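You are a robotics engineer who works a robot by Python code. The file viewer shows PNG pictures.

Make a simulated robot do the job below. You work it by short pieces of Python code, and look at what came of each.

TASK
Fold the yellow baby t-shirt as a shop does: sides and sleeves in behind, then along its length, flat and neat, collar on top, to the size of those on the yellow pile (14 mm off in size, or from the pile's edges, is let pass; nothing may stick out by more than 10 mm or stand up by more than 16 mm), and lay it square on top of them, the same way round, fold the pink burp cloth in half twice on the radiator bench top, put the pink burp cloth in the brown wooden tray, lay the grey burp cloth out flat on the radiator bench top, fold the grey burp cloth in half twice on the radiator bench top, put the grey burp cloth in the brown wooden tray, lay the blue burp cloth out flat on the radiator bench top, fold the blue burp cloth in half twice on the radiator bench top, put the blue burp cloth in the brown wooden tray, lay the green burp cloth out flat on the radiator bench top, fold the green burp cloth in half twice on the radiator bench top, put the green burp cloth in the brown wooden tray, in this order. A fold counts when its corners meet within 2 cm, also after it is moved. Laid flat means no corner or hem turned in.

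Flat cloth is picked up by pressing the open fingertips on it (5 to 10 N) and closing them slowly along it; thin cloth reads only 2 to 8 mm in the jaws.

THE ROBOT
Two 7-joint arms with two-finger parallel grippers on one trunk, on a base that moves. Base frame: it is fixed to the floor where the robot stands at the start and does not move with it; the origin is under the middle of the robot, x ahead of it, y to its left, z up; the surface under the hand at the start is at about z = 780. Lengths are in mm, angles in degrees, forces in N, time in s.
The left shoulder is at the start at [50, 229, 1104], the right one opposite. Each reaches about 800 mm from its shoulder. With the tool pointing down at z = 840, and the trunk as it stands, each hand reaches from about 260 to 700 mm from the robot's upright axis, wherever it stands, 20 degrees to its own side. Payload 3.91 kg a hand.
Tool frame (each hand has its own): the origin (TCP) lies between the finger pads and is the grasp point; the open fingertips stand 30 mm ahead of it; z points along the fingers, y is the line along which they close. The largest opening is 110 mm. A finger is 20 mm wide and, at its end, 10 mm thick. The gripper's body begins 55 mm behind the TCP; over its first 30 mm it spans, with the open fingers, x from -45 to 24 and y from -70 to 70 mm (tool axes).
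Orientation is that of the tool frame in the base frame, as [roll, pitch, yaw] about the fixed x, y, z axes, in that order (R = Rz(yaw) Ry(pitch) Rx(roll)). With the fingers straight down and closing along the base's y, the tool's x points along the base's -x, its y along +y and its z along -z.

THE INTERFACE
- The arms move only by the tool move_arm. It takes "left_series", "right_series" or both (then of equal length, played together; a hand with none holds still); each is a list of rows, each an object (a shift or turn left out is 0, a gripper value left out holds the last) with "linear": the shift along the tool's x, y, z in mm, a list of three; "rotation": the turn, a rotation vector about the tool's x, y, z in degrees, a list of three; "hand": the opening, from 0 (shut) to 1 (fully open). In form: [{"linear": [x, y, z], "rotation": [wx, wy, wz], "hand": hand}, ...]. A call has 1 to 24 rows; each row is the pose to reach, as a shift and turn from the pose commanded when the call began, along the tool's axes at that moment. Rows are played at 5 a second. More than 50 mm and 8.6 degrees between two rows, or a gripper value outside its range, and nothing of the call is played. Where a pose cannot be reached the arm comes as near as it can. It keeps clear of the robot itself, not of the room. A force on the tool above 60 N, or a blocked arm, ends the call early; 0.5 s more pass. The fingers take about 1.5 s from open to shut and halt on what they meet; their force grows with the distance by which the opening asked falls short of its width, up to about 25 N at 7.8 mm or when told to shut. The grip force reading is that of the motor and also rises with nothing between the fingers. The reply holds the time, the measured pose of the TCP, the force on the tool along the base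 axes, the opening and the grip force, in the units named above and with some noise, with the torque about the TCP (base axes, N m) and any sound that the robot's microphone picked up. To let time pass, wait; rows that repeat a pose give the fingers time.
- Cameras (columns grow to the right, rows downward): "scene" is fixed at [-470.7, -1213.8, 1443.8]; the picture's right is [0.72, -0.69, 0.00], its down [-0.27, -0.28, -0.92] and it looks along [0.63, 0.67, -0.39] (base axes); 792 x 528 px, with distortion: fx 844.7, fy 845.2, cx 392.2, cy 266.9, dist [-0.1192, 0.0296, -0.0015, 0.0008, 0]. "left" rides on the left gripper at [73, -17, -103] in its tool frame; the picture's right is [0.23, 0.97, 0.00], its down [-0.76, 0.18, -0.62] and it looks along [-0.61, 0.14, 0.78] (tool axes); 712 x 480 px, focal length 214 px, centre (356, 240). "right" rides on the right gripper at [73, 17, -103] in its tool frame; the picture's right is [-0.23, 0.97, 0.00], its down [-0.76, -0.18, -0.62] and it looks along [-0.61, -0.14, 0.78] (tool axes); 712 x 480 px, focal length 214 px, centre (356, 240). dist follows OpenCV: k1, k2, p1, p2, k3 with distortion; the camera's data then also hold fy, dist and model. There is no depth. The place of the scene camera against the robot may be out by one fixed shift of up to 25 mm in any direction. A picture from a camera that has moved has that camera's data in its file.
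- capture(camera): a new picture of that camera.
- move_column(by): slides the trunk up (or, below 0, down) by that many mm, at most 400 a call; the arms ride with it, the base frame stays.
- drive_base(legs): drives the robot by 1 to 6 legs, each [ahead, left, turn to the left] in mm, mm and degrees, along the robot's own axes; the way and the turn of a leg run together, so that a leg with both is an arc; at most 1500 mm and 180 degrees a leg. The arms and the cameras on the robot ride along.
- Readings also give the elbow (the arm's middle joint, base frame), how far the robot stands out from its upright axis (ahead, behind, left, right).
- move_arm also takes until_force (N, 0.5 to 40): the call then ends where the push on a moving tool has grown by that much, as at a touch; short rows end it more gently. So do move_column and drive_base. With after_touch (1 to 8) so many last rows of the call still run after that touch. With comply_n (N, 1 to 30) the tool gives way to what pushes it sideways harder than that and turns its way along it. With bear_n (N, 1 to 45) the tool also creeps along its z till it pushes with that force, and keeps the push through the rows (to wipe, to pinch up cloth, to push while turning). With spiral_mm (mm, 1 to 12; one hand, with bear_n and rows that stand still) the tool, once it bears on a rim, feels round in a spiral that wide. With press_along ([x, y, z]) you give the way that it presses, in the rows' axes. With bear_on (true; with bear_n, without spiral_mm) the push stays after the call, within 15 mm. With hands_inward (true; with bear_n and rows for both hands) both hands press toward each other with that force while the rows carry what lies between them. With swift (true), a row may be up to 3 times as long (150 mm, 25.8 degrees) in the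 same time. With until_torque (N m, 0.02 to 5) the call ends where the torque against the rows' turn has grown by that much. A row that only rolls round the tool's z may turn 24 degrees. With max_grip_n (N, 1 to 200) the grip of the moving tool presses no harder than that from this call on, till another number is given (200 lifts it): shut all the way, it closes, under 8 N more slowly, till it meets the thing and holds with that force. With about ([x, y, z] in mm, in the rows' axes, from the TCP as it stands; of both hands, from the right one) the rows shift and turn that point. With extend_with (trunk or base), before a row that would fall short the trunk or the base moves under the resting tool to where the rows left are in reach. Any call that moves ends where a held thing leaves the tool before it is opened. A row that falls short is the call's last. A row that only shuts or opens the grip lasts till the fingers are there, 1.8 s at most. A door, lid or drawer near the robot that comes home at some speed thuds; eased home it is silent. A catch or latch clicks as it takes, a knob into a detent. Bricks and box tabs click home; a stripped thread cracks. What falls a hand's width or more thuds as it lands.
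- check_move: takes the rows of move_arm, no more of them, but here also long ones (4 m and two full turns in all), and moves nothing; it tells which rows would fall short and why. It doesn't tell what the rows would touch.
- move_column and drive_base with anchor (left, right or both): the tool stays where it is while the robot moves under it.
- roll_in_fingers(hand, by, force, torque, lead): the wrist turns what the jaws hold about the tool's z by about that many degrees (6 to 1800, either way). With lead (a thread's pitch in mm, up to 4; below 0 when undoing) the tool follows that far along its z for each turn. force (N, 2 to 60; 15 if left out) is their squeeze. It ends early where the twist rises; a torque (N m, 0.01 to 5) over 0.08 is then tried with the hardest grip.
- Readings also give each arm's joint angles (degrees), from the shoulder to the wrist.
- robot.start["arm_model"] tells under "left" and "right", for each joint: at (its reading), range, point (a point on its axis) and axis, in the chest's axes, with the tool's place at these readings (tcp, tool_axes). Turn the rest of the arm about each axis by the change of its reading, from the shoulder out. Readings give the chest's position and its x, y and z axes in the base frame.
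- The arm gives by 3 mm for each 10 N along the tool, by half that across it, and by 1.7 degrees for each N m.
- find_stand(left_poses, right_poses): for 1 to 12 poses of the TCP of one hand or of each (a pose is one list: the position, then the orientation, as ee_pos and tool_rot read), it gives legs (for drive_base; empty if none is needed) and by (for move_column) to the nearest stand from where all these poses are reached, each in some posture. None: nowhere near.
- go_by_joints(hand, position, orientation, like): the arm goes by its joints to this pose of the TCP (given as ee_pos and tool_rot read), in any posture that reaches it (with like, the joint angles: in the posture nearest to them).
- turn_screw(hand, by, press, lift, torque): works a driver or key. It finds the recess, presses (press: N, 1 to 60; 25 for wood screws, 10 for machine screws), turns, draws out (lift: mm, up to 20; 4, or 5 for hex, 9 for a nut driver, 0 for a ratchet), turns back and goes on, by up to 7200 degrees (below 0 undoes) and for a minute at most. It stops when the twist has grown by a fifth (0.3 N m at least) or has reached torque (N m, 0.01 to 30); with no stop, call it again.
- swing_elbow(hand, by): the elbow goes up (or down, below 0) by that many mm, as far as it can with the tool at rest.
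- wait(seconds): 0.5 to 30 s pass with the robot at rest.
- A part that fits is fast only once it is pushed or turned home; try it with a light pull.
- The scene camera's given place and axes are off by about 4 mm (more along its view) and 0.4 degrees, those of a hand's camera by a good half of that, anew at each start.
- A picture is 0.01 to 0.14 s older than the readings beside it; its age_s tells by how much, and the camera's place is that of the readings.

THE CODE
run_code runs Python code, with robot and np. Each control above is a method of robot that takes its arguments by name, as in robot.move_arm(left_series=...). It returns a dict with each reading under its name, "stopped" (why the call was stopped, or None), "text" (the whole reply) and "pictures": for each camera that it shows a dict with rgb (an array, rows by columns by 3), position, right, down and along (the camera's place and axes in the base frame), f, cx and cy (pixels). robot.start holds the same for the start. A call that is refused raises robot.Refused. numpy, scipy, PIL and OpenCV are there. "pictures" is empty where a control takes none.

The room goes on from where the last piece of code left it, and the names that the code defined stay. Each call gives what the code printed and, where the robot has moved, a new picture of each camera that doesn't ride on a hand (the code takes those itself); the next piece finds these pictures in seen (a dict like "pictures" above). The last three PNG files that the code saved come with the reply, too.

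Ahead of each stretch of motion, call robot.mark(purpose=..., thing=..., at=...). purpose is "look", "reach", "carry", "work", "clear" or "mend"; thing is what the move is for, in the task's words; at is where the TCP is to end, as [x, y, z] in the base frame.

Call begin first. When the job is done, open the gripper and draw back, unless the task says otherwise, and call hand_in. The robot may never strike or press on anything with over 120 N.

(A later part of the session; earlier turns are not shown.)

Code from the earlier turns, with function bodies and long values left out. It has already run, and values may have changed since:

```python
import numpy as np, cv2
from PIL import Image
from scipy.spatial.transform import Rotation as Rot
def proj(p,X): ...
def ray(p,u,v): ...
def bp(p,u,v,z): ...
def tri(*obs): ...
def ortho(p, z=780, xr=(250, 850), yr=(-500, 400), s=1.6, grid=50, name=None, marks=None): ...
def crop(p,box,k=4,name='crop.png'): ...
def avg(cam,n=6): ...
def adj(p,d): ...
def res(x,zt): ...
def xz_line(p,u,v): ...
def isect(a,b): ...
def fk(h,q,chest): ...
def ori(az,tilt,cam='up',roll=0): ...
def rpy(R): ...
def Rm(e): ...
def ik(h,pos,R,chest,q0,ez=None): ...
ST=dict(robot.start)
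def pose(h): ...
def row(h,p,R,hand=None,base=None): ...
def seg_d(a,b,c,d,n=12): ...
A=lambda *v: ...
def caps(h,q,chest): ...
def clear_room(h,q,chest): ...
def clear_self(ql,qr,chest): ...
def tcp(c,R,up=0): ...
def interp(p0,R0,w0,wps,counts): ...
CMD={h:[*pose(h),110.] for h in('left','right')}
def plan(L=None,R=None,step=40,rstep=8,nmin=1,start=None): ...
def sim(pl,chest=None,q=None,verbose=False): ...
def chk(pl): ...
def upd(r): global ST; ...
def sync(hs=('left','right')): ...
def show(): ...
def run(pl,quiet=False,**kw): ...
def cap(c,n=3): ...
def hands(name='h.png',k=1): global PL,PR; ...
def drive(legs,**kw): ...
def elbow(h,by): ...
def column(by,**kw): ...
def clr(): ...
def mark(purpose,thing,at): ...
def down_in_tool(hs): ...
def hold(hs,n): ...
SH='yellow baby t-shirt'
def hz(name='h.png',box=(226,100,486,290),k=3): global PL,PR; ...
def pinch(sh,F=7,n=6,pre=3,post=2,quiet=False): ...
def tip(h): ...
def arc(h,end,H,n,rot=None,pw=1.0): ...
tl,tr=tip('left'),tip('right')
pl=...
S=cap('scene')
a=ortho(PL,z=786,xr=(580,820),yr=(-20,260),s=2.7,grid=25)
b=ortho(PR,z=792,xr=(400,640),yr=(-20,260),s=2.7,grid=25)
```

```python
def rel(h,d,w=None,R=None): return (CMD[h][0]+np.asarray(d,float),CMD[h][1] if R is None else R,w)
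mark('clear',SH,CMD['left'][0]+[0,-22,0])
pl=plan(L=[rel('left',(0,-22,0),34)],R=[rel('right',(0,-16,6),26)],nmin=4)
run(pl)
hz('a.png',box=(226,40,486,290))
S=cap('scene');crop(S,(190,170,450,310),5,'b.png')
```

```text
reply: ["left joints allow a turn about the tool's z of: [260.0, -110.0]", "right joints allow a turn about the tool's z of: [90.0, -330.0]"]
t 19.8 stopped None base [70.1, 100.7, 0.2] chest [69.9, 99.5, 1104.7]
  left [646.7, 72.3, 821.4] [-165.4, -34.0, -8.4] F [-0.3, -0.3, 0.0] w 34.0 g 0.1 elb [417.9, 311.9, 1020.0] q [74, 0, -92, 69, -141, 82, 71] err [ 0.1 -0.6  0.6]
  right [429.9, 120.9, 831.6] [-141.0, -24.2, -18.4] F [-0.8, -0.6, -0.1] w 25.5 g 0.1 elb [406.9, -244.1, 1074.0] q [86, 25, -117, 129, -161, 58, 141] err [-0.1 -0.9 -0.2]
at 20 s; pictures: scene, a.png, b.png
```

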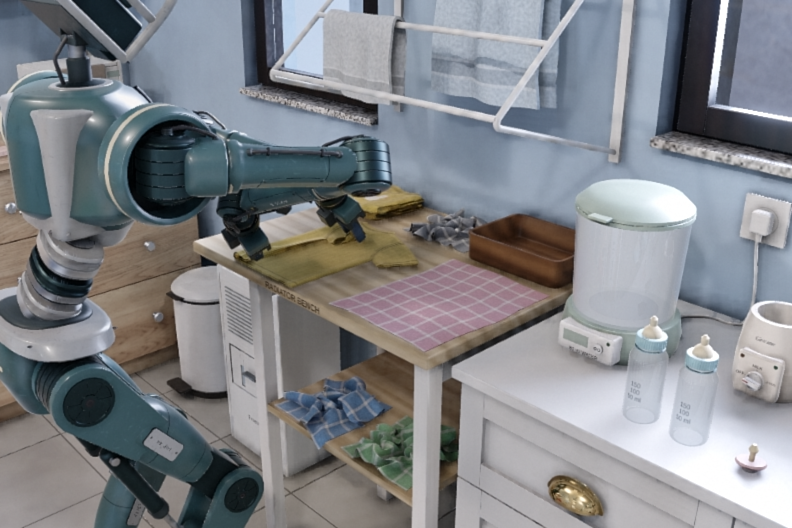

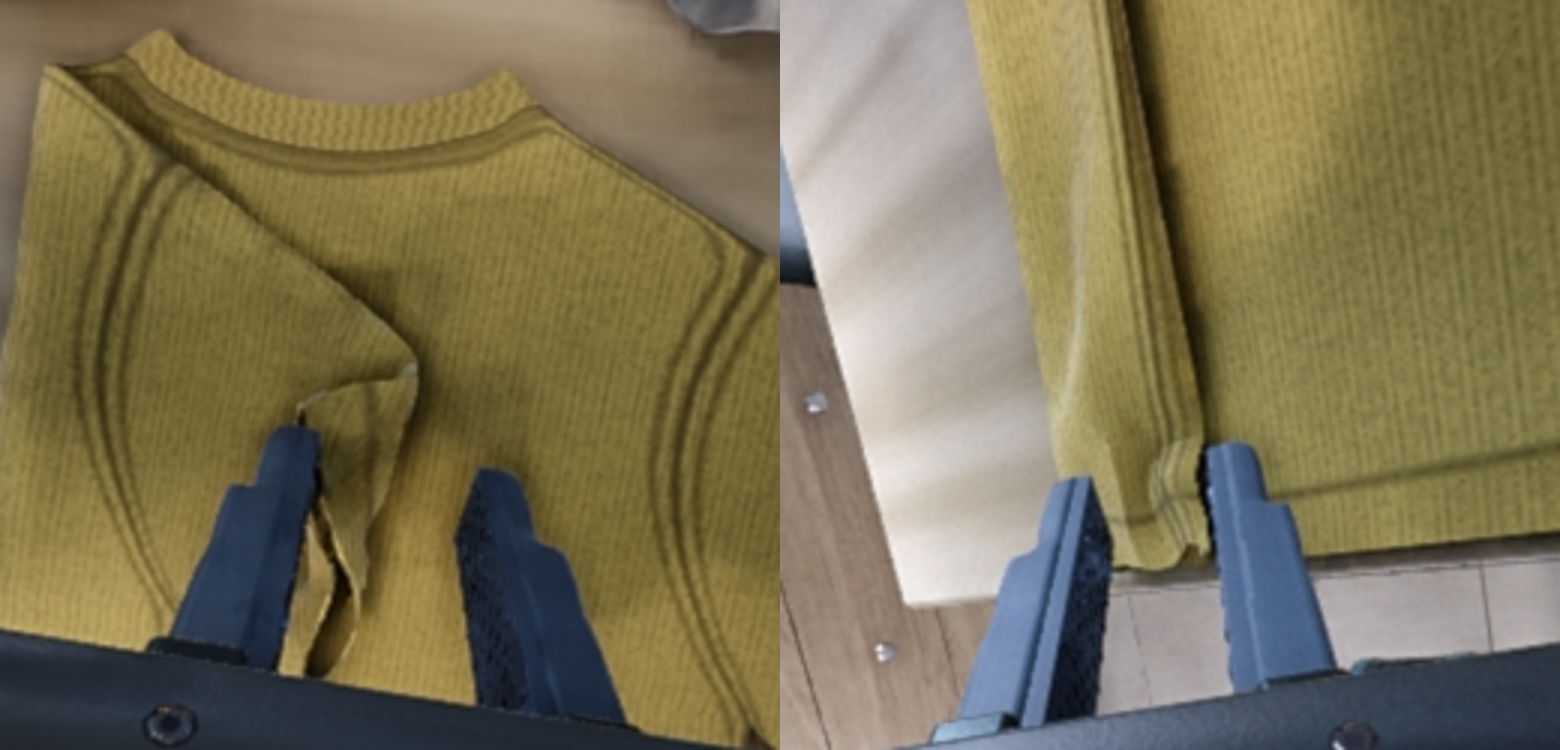

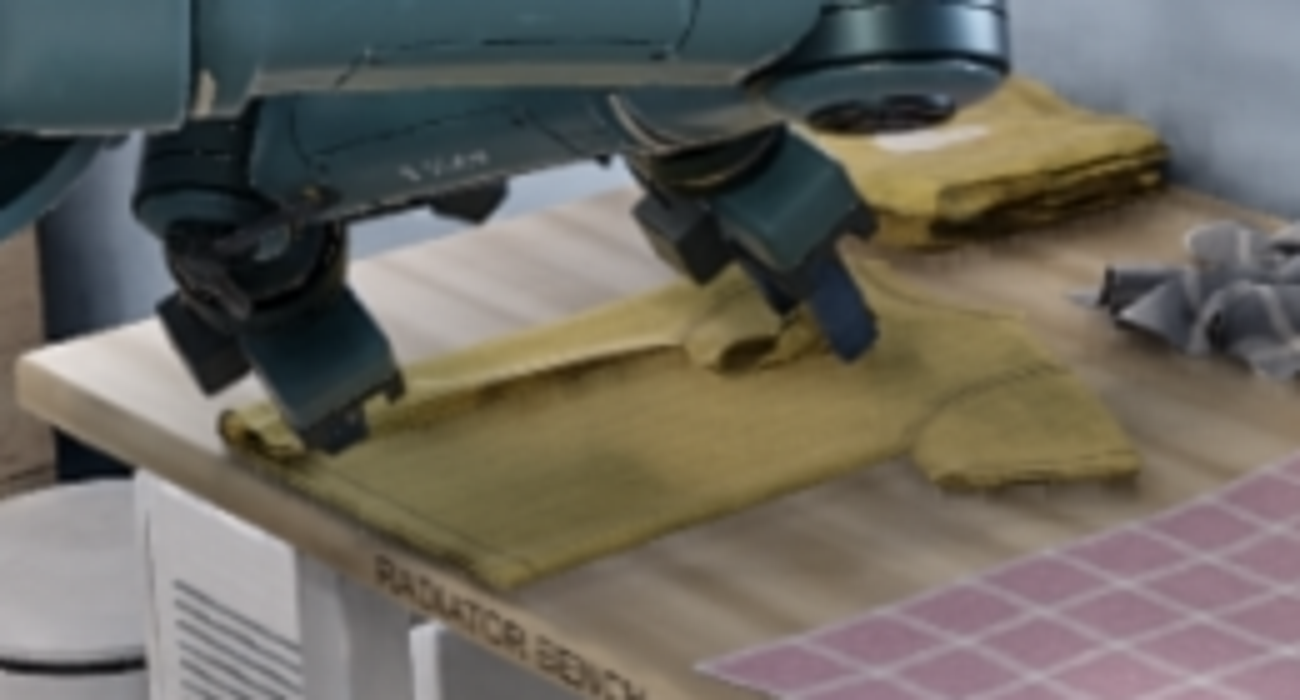

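```python
mark('clear',SH,CMD['left'][0]+[0,-50,45])
pl=plan(L=[rel('left',(0,-40,0),34),rel('left',(0,-55,45),34)],R=[rel('right',(0,-30,10),26),rel('right',(0,-70,50),30,ori(0,30))],step=15)
sim(pl)
run(pl)
hands()
S=cap('scene');crop(S,(190,170,450,310),5,'b.png')
a=ortho(PL,z=786,xr=(580,820),yr=(-120,260),s=2,grid=25)
b=ortho(PR,z=792,xr=(400,640),yr=(-120,260),s=2,grid=25)
Image.fromarray(np.hstack([a,b])).save('a.png')
```

```text
sim 8 rows {'left': (71, 'wrist', 'bar', 7), 'lefterr': 0, 'right': (100, 'elbow', 'bar', 5), 'righterr': 0, 'self': (-4, 'fore', 'cam', 7)}
  reply: ["left joints allow a turn about the tool's z of: [250.0, -110.0]", "right joints allow a turn about the tool's z of: [80.0, -240.0]"]
t 21.8 stopped None base [70.1, 100.7, 0.2] chest [70.3, 99.6, 1103.9]
  left [646.7, 18.1, 866.4] [-165.4, -34.0, -8.5] F [-0.4, -0.2, 0.2] w 34.0 g 0.1 elb [416.1, 260.0, 1042.3] q [78, -9, -90, 60, -138, 85, 69] err [0.1 0.2 0.6]
  right [429.9, 50.4, 882.0] [-179.9, -29.9, -0.1] F [-0.3, -0.5, 0.2] w 28.5 g 0.1 elb [411.1, -207.1, 1180.9] q [107, 18, -117, 132, -121, 77, 121] err [-0.1 -1.4  0.2]
at 22 s; pictures: scene, h.png, b.png, a.png
```

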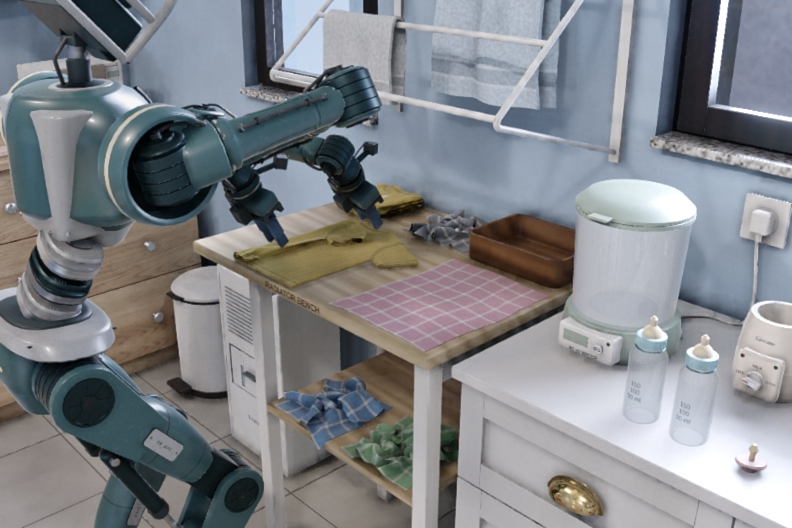

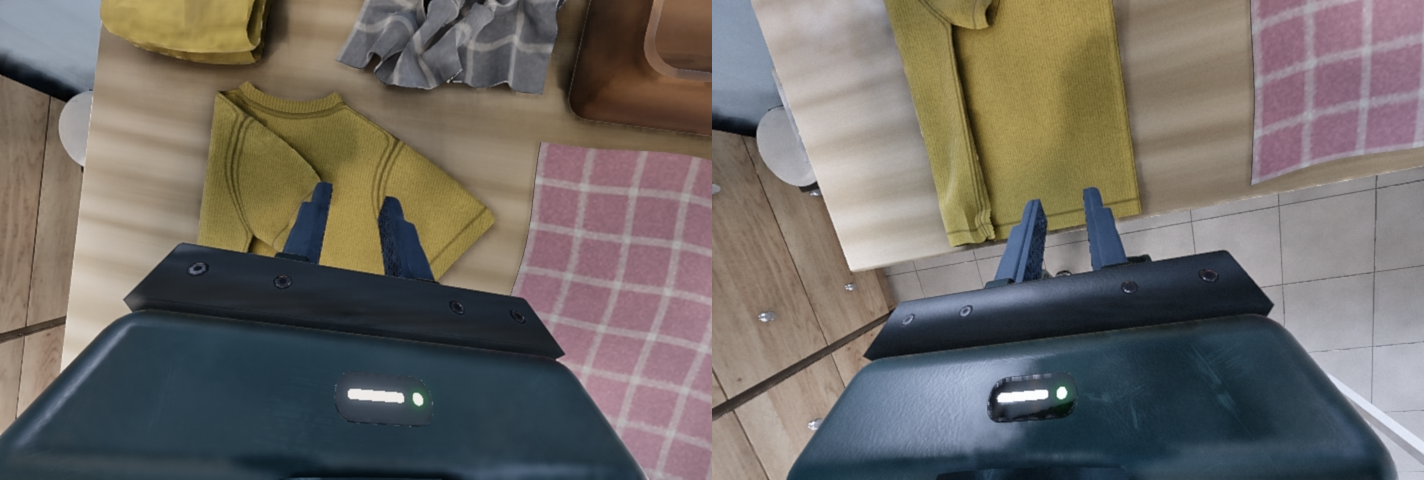

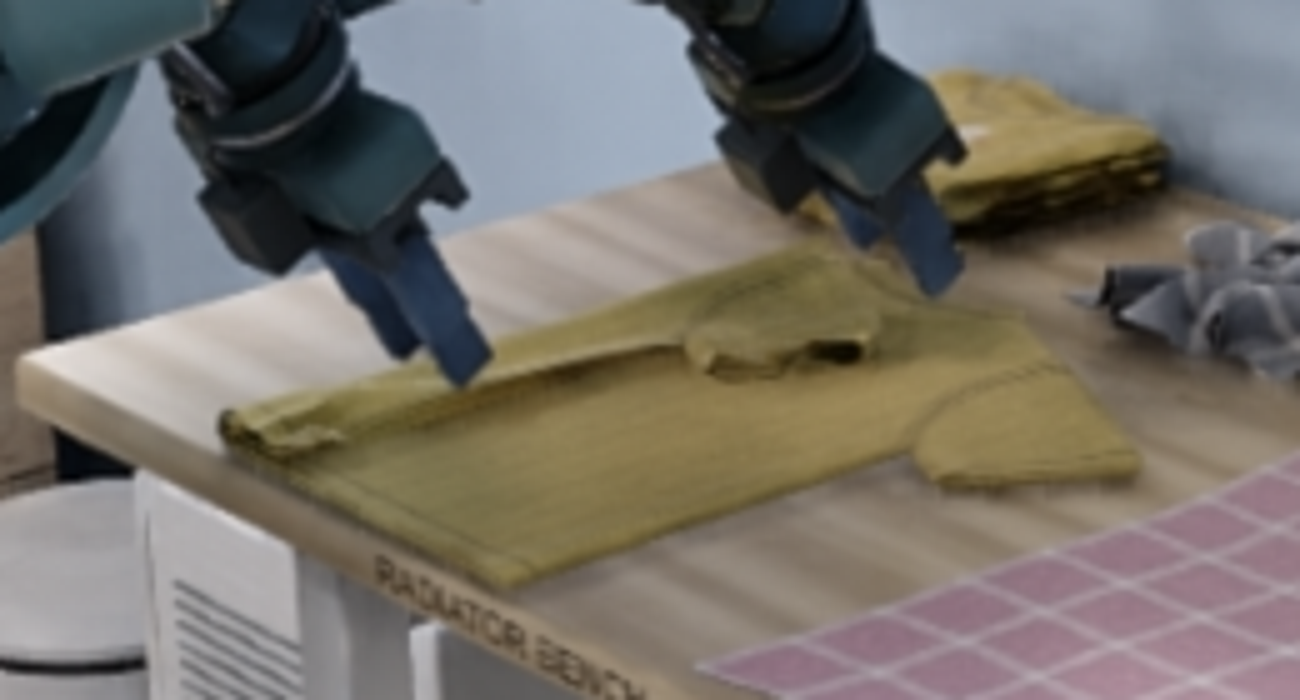

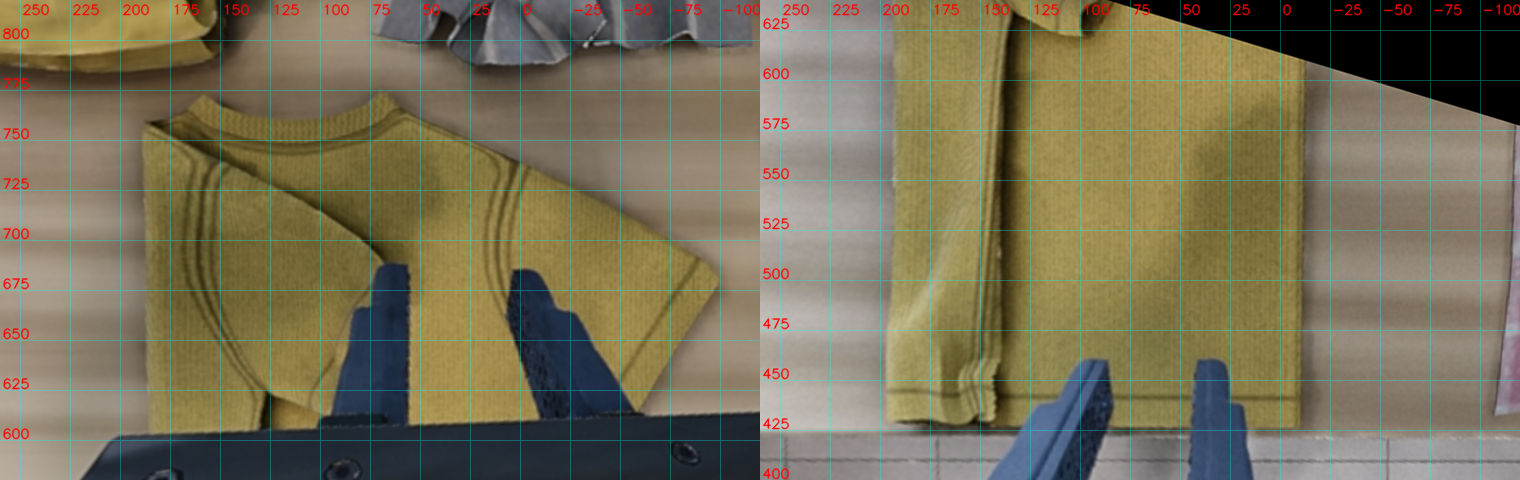

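```python
Rl=ori(0,30);Rr=ori(0,35)
pl=plan(L=[(A(600,90,870),ori(0,33),30),(A(470,80,870),Rl,26),(tcp((437,-2),Rl,35),Rl,26)],
        R=[(A(470,-110,875),ori(0,32),30),(A(610,-120,865),Rr,30),(tcp((652,-68),Rr,35),Rr,30)],step=38)
q=sim(pl,verbose=True);chk(pl)
```

```text
0 left [  78.   -4.  -89.   68. -138.   86.   72.] [ 421.  286. 1038.] (72, 'wrist', 'bar', 0)
0 right [ 108.   24. -120.  134. -124.   75.  118.] [ 399. -241. 1183.] (114, 'elbow', 'bar', 0)
4 left [  75.   13.  -85.   92. -137.   85.   79.] [ 416.  380. 1024.] (83, 'wrist', 'bar', 4)
4 right [ 115.   53. -135.  137. -134.   62.   97.] [ 305. -369. 1175.] (141, 'cam', 'bar', 4)
8 left [  71.   13.  -87.  115. -137.  101.   96.] [ 411.  377. 1006.] (142, 'cam', 'bar', 8)
8 right [ 110.   43. -132.  108. -125.   47.   84.] [ 348. -329. 1173.] (87, 'fore', 'bar', 8)
11 left [  68.   -4.  -91.  105. -141.  104.  102.] [405. 289. 987.] (155, 'elbow', 'lstrut', 11)
11 right [ 104.   32. -129.   98. -124.   47.   87.] [ 387. -279. 1158.] (76, 'fore', 'bar', 11)
sim 12 rows {'left': (72, 'wrist', 'bar', 0), 'lefterr': 0, 'right': (76, 'fore', 'bar', 11), 'righterr': 0, 'self': (4, 'fore', 'cam', 0)}
check: every row is in reach
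at 22 s; pictures: scene
```

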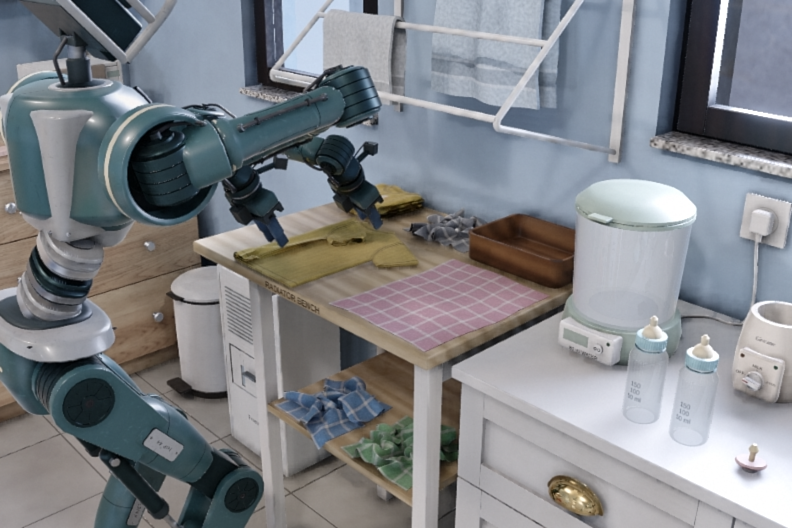

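```python
_run=run
def run(pl,quiet=False,**kw):
    n=len(next(iter(pl.values())));k=int(np.ceil(n/24));edges=np.linspace(0,n,k+1).round().astype(int)
    for a,b in zip(edges[:-1],edges[1:]):
        r=robot.move_arm(**{h+'_series':[row(h,*pl[h][i],base=CMD[h][:2]) for i in range(a,b)] for h in pl},**kw);upd(r)
        for h in pl: CMD[h]=[pl[h][b-1][0].copy(),pl[h][b-1][1],pl[h][b-1][2]]
        extra=[l for l in r['text'].split('\n') if not l.startswith(('left_','right_','time','trunk travel','robot x','stands out','chest','left joints allow','right joints allow'))]
        if extra:print('  reply:',extra)
        if r['stopped'] or 'bear_n' in kw or any('short' in l for l in extra): sync(list(pl))
        for h in pl:
            if np.linalg.norm(pose(h)[0]-CMD[h][0])>2.5 and np.linalg.norm(ST[h+'_ft_force'])<3: sync([h])
        if r['stopped']:break
    if not quiet:show();clr()
    return r
mark('reach',SH,pl['right'][-1][0])
run(pl)
hands()
a=ortho(PL,z=785,xr=(400,600),yr=(-80,210),s=2.6,grid=25)
b=ortho(PR,z=790,xr=(590,790),yr=(-130,160),s=2.6,grid=25)
Image.fromarray(np.hstack([a,b])).save('a.png')
```

```text
t 24.7 stopped None base [70.1, 100.7, 0.2] chest [70.2, 99.7, 1103.8]
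  left [428.6, -2.2, 845.9] [-179.9, -30.2, -0.1] F [-0.2, -0.2, -0.1] w 25.0 g 0.1 elb [416.0, 286.0, 1021.1] q [75, -4, -96, 105, -134, 99, 108] err [-0.3 -0.2 -0.1]
  right [640.7, -69.4, 844.8] [179.9, -34.6, -0.4] F [-0.4, -0.8, 0.4] w 28.5 g 0.0 elb [383.1, -293.4, 1132.1] q [98, 35, -120, 98, -125, 52, 82] err [-0.6 -1.4 -0.4]
[(126, 'elbow', 'lstrut'), (82, 'fore', 'bar')] (52, 'cam', 'wrist')
at 25 s; pictures: scene, h.png, a.png
```

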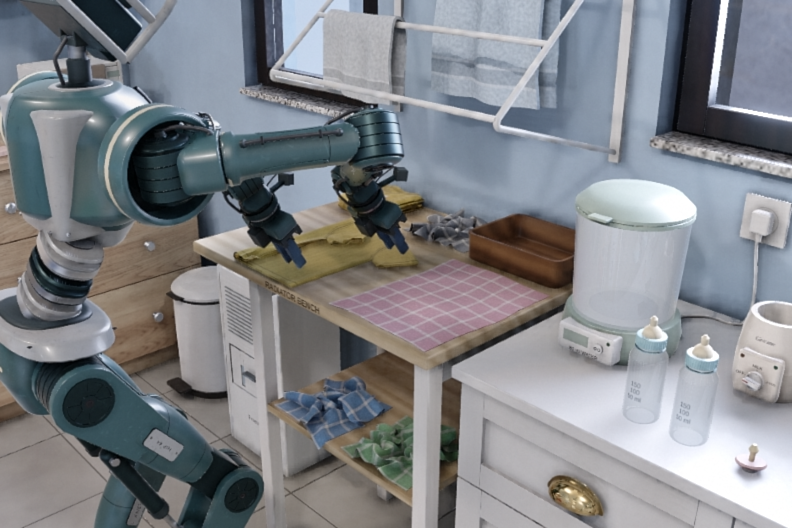

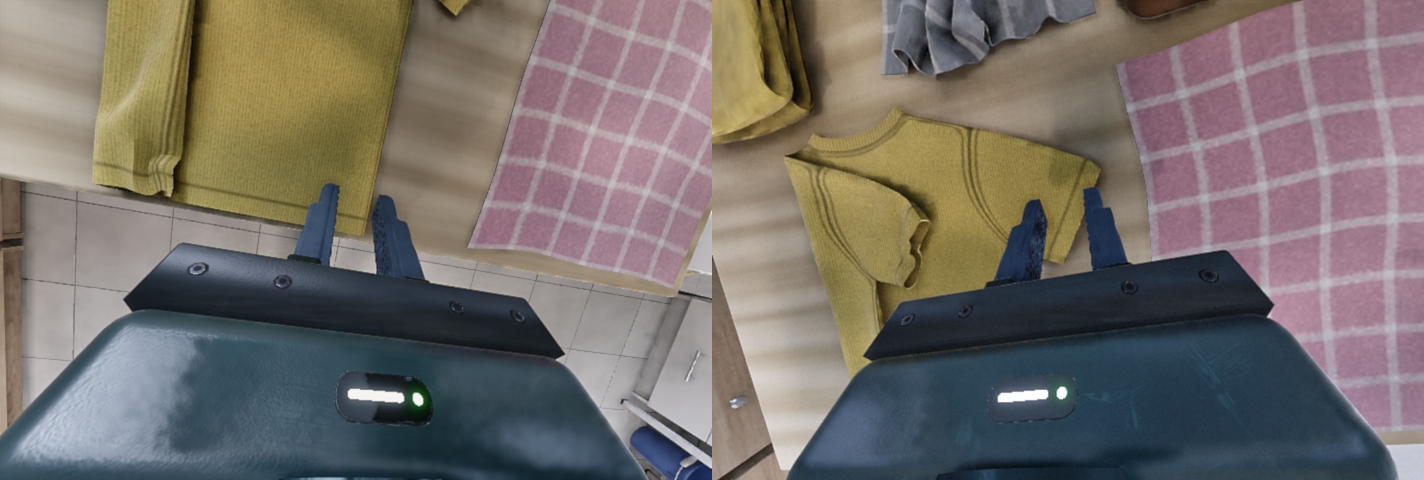

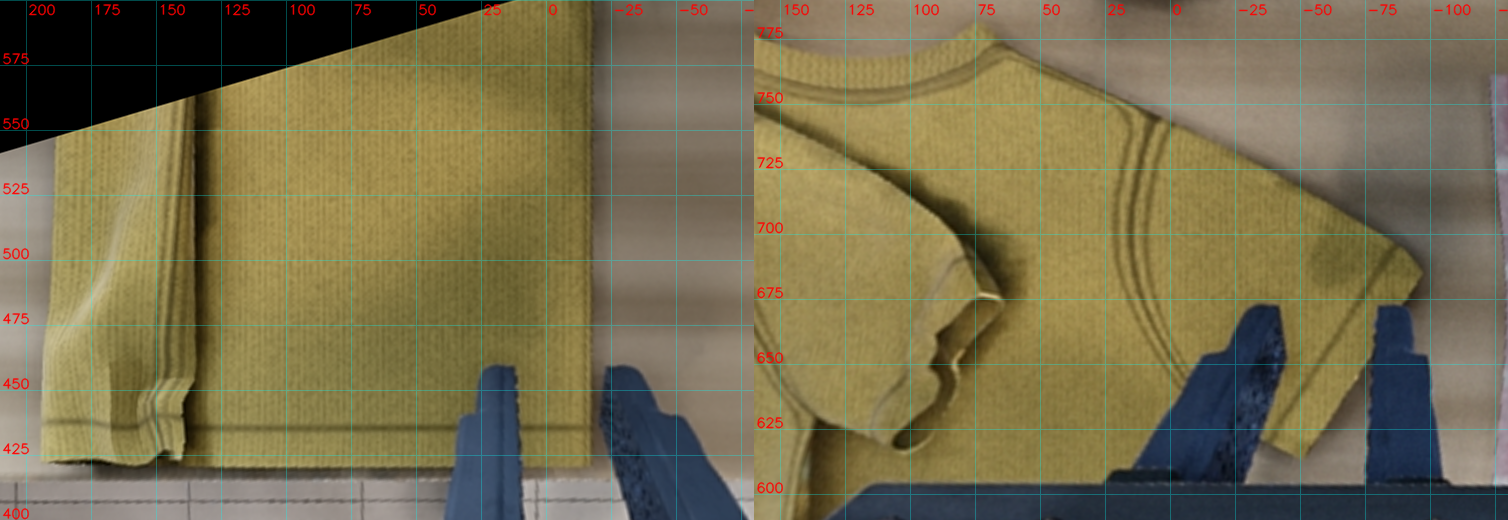

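```python
mark('reach',SH,tcp((652,-72.5),Rr))
run(plan(L=[(tcp((434,-9),Rl,4),Rl,22)],R=[(tcp((652,-71),Rr,8),Rr,28.5)],step=16),quiet=True)
r=pinch({'left':(0,9.5,0),'right':(0,12.5,0)},pre=4)
hz(box=(226,60,486,290))
```

```text
t 33.1 stopped None base [70.1, 100.7, 0.2] chest [69.0, 99.8, 1103.8]
  left [424.7, -0.6, 810.0] [-180.0, -30.2, -0.1] F [-0.7, -0.5, 6.5] w 2.2 g 24.8 elb [410.9, 287.9, 1002.9] q [72, -4, -100, 103, -138, 96, 109] err [0. 0. 0.]
  right [641.5, -60.4, 815.7] [-180.0, -35.1, -0.3] F [-0.9, -2.1, 7.4] w 2.5 g 10.8 elb [390.0, -284.2, 1110.9] q [94, 33, -120, 96, -130, 52, 85] err [0. 0. 0.]
[(142, 'elbow', 'lstrut'), (102, 'fore', 'bar')] (51, 'cam', 'wrist')
left contact z 780.0
right contact z 786.6
at 33 s; pictures: scene, h.png
```

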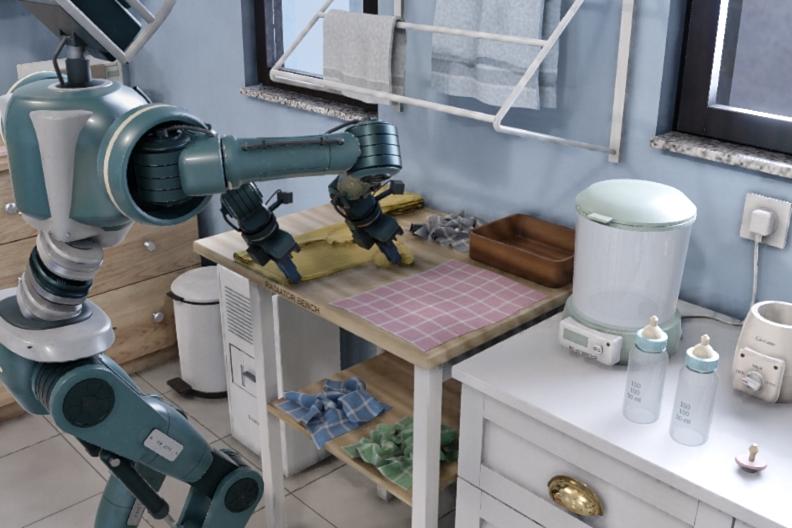

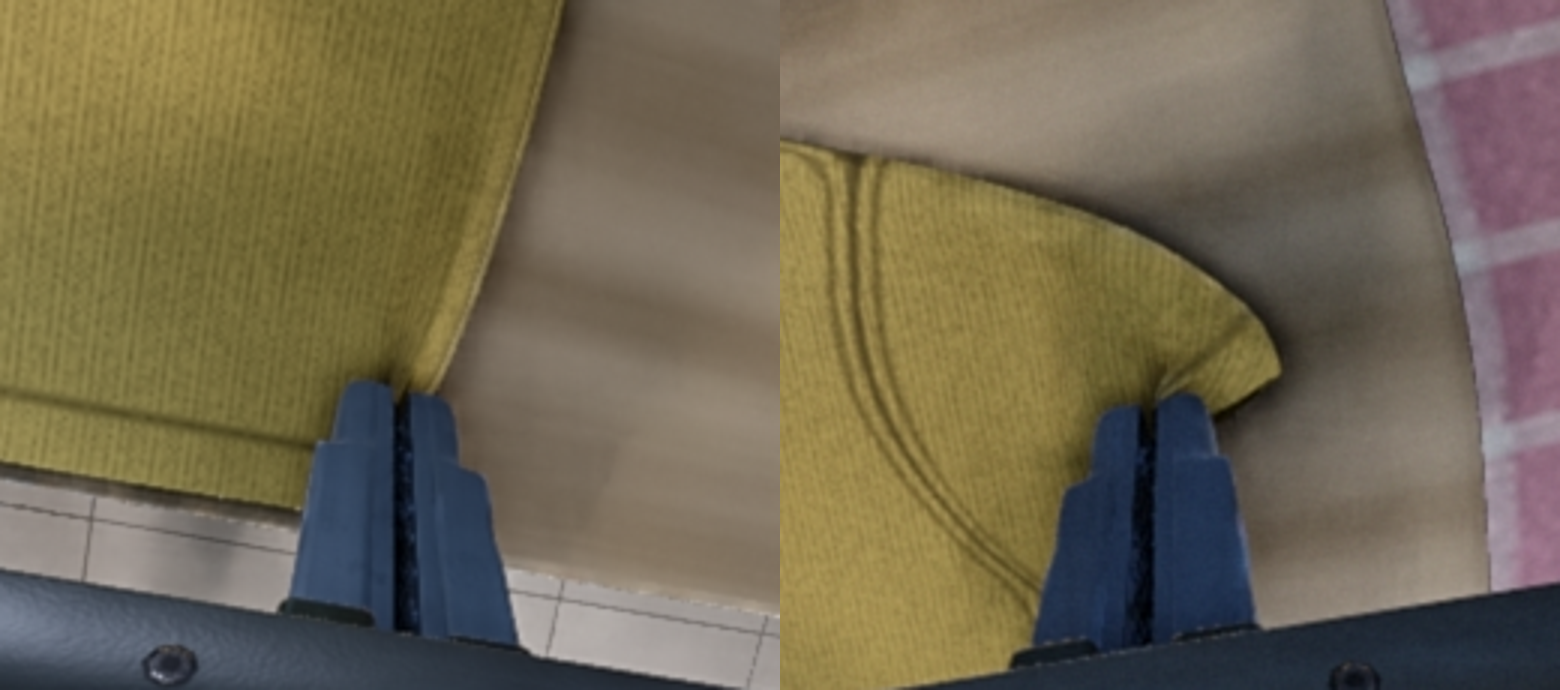

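```python
tl,tr=tip('left'),tip('right');print(tl,tr)
pl={'left':arc('left',[tl[0]+1,80,tl[2]+20],24,14,A(-35,0,0),.7),'right':arc('right',[tr[0],144,tr[2]+28],58,14,A(-14,0,0),.7)}
sim(pl);chk(pl)
mark('work',SH,pl['right'][-1][0])
run(pl)
hands()
S=cap('scene');crop(S,(190,170,450,310),5,'b.png')
a=ortho(PL,z=790,xr=(400,620),yr=(-30,240),s=2.8,grid=25)
b=ortho(PR,z=795,xr=(580,800),yr=(-30,240),s=2.8,grid=25)
Image.fromarray(np.hstack([a,b])).save('a.png');print(PL['position'],PR['position'])
```

```text
[ 4.39790575e+02 -6.26338049e-01  7.84071756e+02] [658.7499211  -60.4903212  791.15550848]
sim 14 rows {'left': (143, 'elbow', 'lstrut', 0), 'lefterr': 0, 'right': (50, 'fore', 'bar', 7), 'righterr': 0, 'self': (45, 'cam', 'wrist', 13)}
check: every row is in reach
t 36.4 stopped None base [70.1, 100.7, 0.2] chest [70.2, 99.6, 1101.3]
  left [426.5, 95.3, 822.4] [141.1, -24.2, 18.4] F [0.1, -0.2, 0.1] w 2.0 g 24.8 elb [355.9, 487.9, 977.8] q [63, 34, -97, 131, -161, 64, 118] err [0. 0. 0.]
  right [641.2, 150.3, 838.5] [163.1, -33.7, 9.6] F [0.1, -0.7, 0.7] w 2.8 g 11.0 elb [425.0, -67.8, 1103.9] q [92, -8, -116, 67, -116, 72, 81] err [0. 0. 0.]
[(233, 'cam', 'bar'), (84, 'fore', 'bar')] (44, 'cam', 'wrist')
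[438.5 181.4 915.4] [642.4 164.5 965.3]
at 36 s; pictures: scene, h.png, b.png, a.png
```

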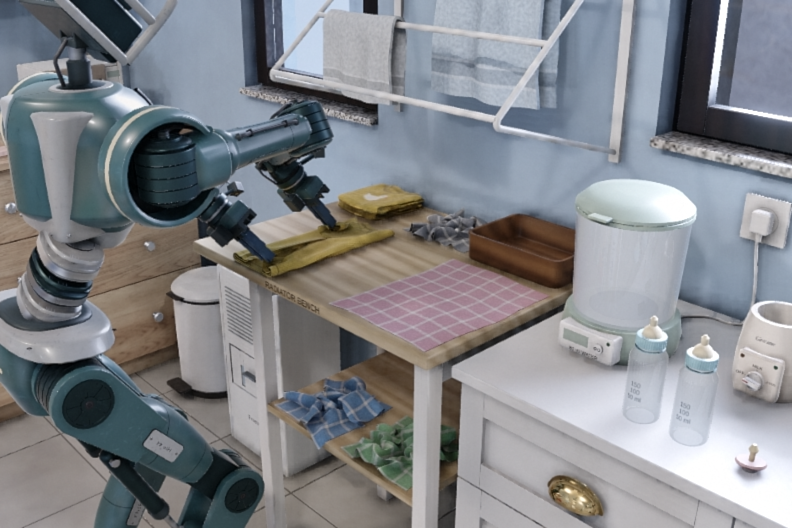

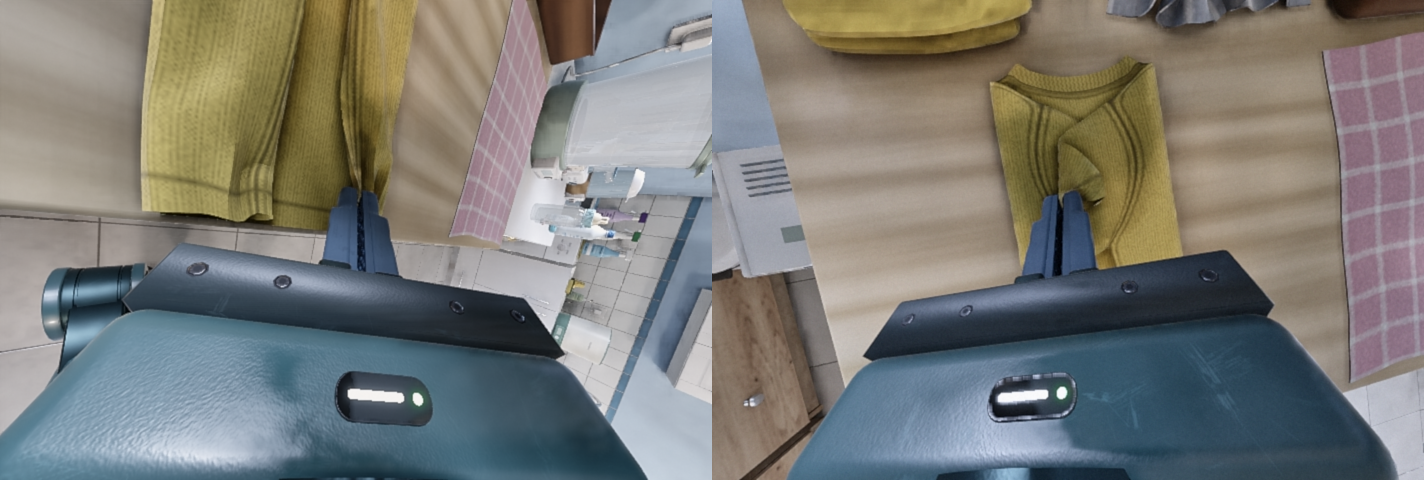

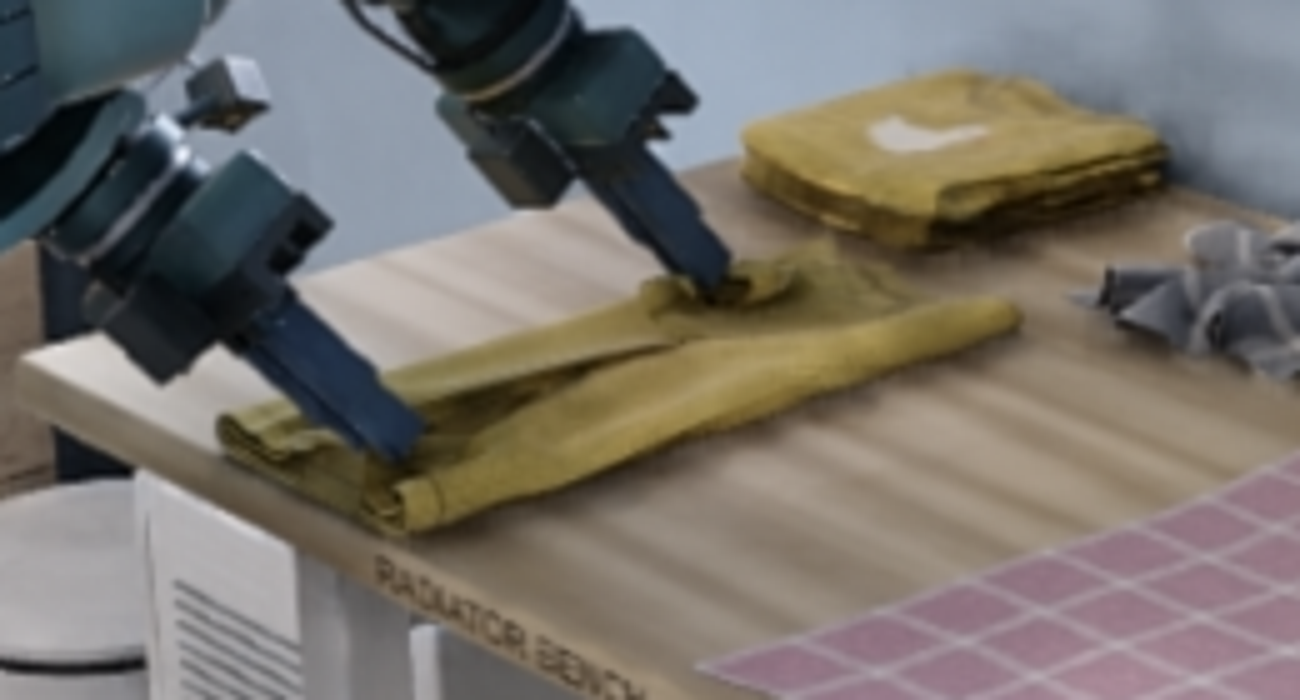

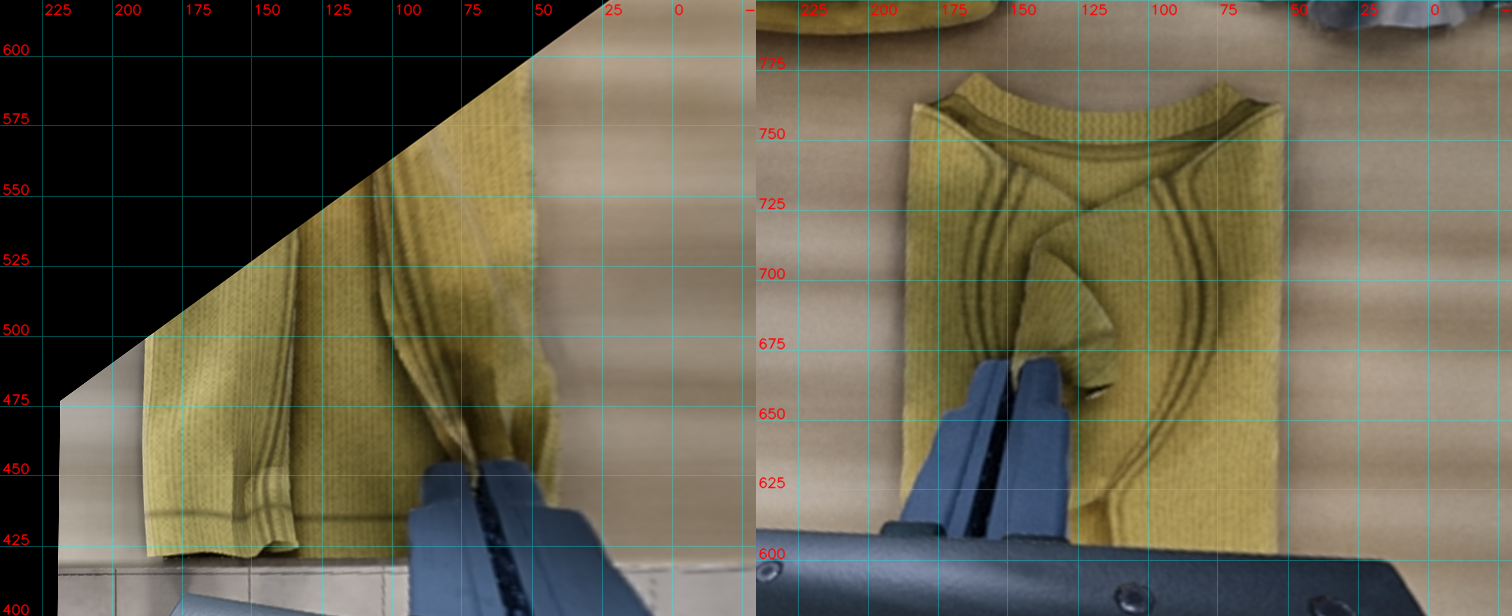

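```python
mark('work',SH,CMD['right'][0]+[0,-11,-3])
run(plan(L=[rel('left',(0,-10,-3))],R=[rel('right',(0,-11,-3))],nmin=2))
hands()
a=ortho(PL,z=792,xr=(400,620),yr=(-30,240),s=2.8,grid=25)
b=ortho(PR,z=793,xr=(580,800),yr=(-30,240),s=2.8,grid=25)
Image.fromarray(np.hstack([a,b])).save('a.png');print(PL['position'],PR['position'])
```

```text
t 37.3 stopped None base [70.1, 100.7, 0.2] chest [70.2, 99.8, 1101.3]
  left [426.4, 85.8, 819.6] [141.2, -24.2, 18.4] F [-0.4, -0.2, -0.1] w 2.0 g 25.1 elb [360.0, 478.1, 973.0] q [62, 32, -97, 129, -161, 64, 118] err [-0.1  0.5  0.2]
  right [640.9, 139.5, 835.7] [163.2, -33.8, 9.4] F [-0.2, -0.4, 0.7] w 2.5 g 11.0 elb [426.8, -79.0, 1105.1] q [92, -6, -117, 69, -117, 72, 82] err [-0.3  0.2  0.2]
[(235, 'cam', 'bar'), (84, 'fore', 'bar')] (44, 'cam', 'wrist')
[438.5 172.  912.9] [642.2 153.5 962.7]
at 37 s; pictures: scene, h.png, a.png
```

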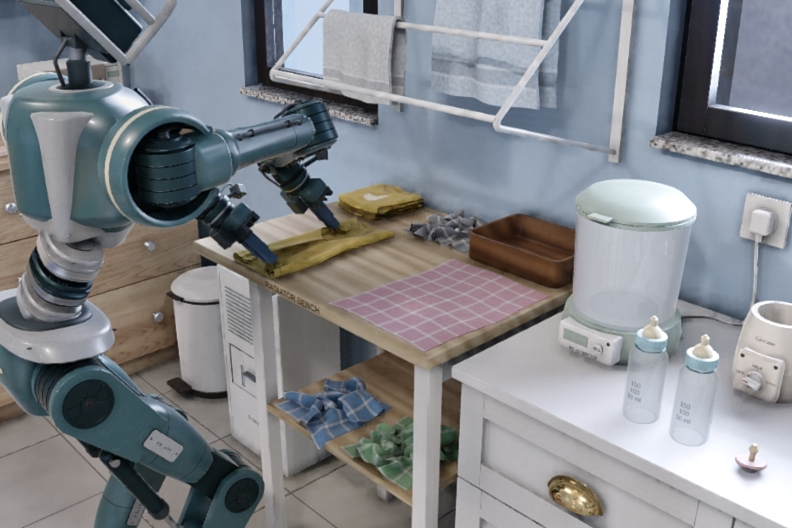

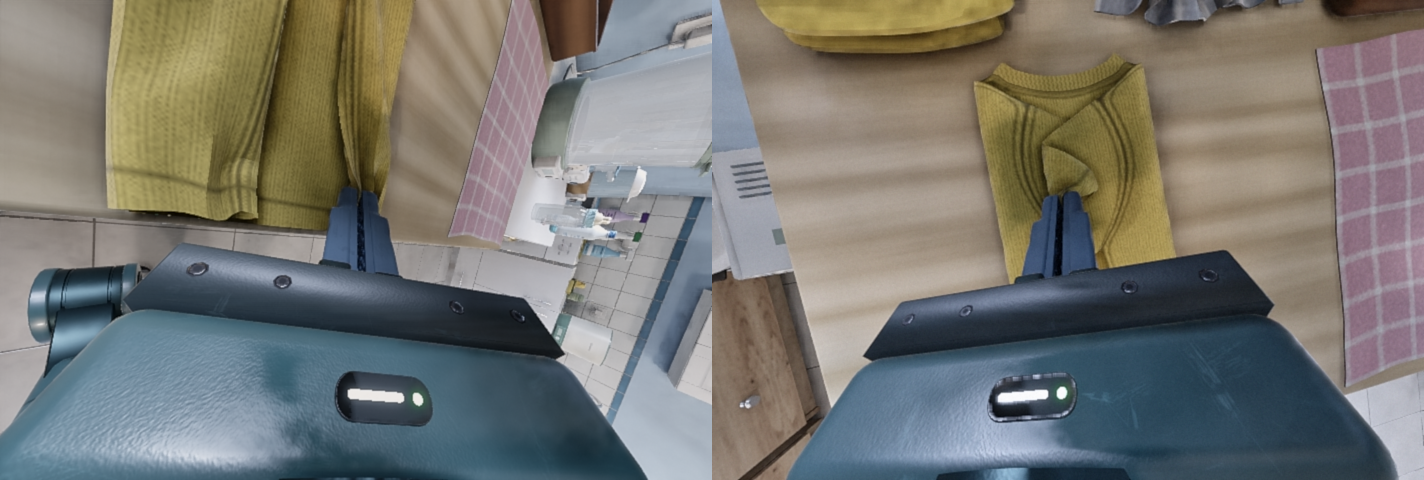

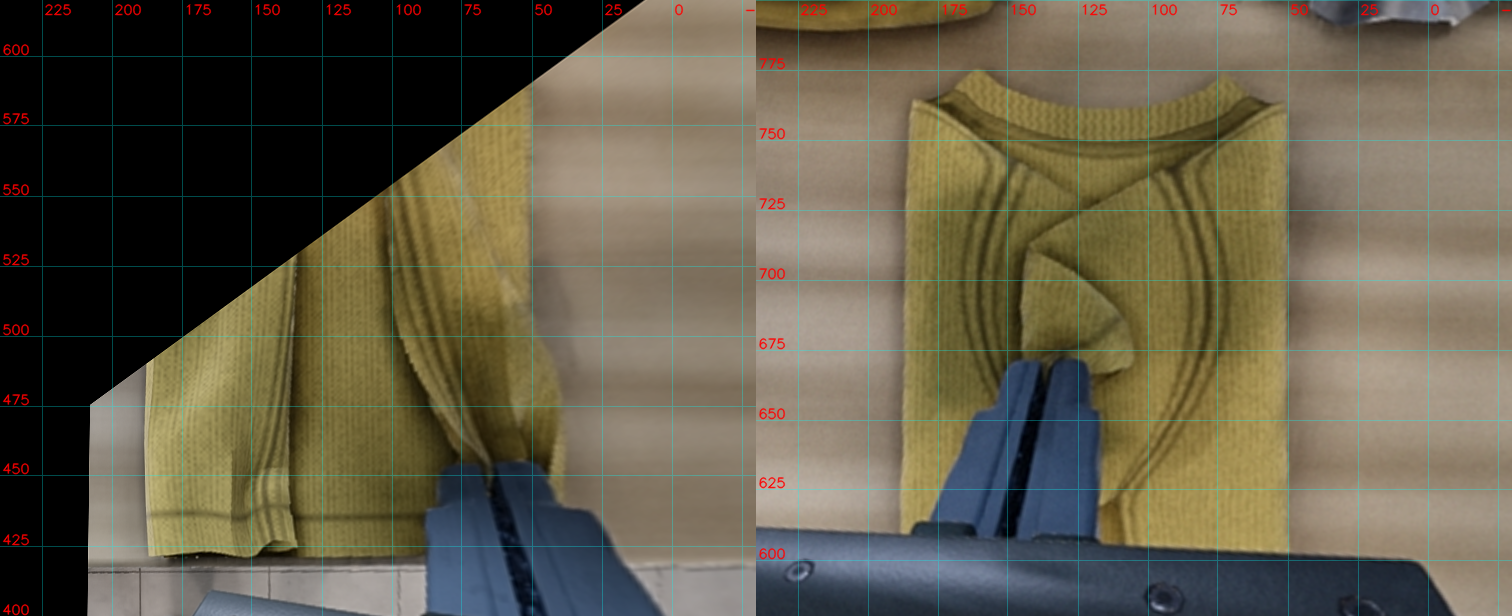

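```python
mark('clear',SH,CMD['right'][0]+[0,70,40])
pl=plan(L=[rel('left',(0,16,4),26),rel('left',(0,40,8),26),rel('left',(0,55,45),26)],R=[rel('right',(3,20,0),34),rel('right',(12,64,-2),34),rel('right',(12,72,35),34)],step=14,nmin=3)
sim(pl);chk(pl)
run(pl)
hands()
S=cap('scene');crop(S,(190,170,450,310),5,'b.png')
a=ortho(PL,z=792,xr=(400,620),yr=(-30,240),s=2.8,grid=25)
b=ortho(PR,z=795,xr=(580,800),yr=(-30,240),s=2.8,grid=25)
Image.fromarray(np.hstack([a,b])).save('a.png');print(PL['position'],PR['position'])
```

```text
sim 10 rows {'left': (193, 'cam', 'lstrut', 9), 'lefterr': 0, 'right': (57, 'wrist', 'lstrut', 9), 'righterr': 0, 'self': (41, 'cam', 'fore', 8)}
check: every row is in reach
t 39.9 stopped None base [70.1, 100.7, 0.2] chest [70.4, 100.0, 1103.2]
  left [426.8, 141.1, 864.2] [141.3, -24.1, 18.4] F [-0.5, -0.3, -0.3] w 26.0 g 0.0 elb [336.2, 535.1, 1019.0] q [69, 45, -95, 138, -152, 61, 115] err [ 0.3  0.8 -0.2]
  right [653.2, 211.7, 870.9] [163.3, -33.7, 9.3] F [0.1, -0.5, 0.6] w 33.8 g 0.1 elb [404.9, -6.0, 1099.8] q [91, -20, -112, 48, -112, 74, 72] err [0.  0.4 0.4]
[(192, 'cam', 'lstrut'), (56, 'wrist', 'lstrut')] (41, 'cam', 'fore')
[438.8 227.1 957.6] [654.8 225.8 997.6]
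at 40 s; pictures: scene, h.png, b.png, a.png
```

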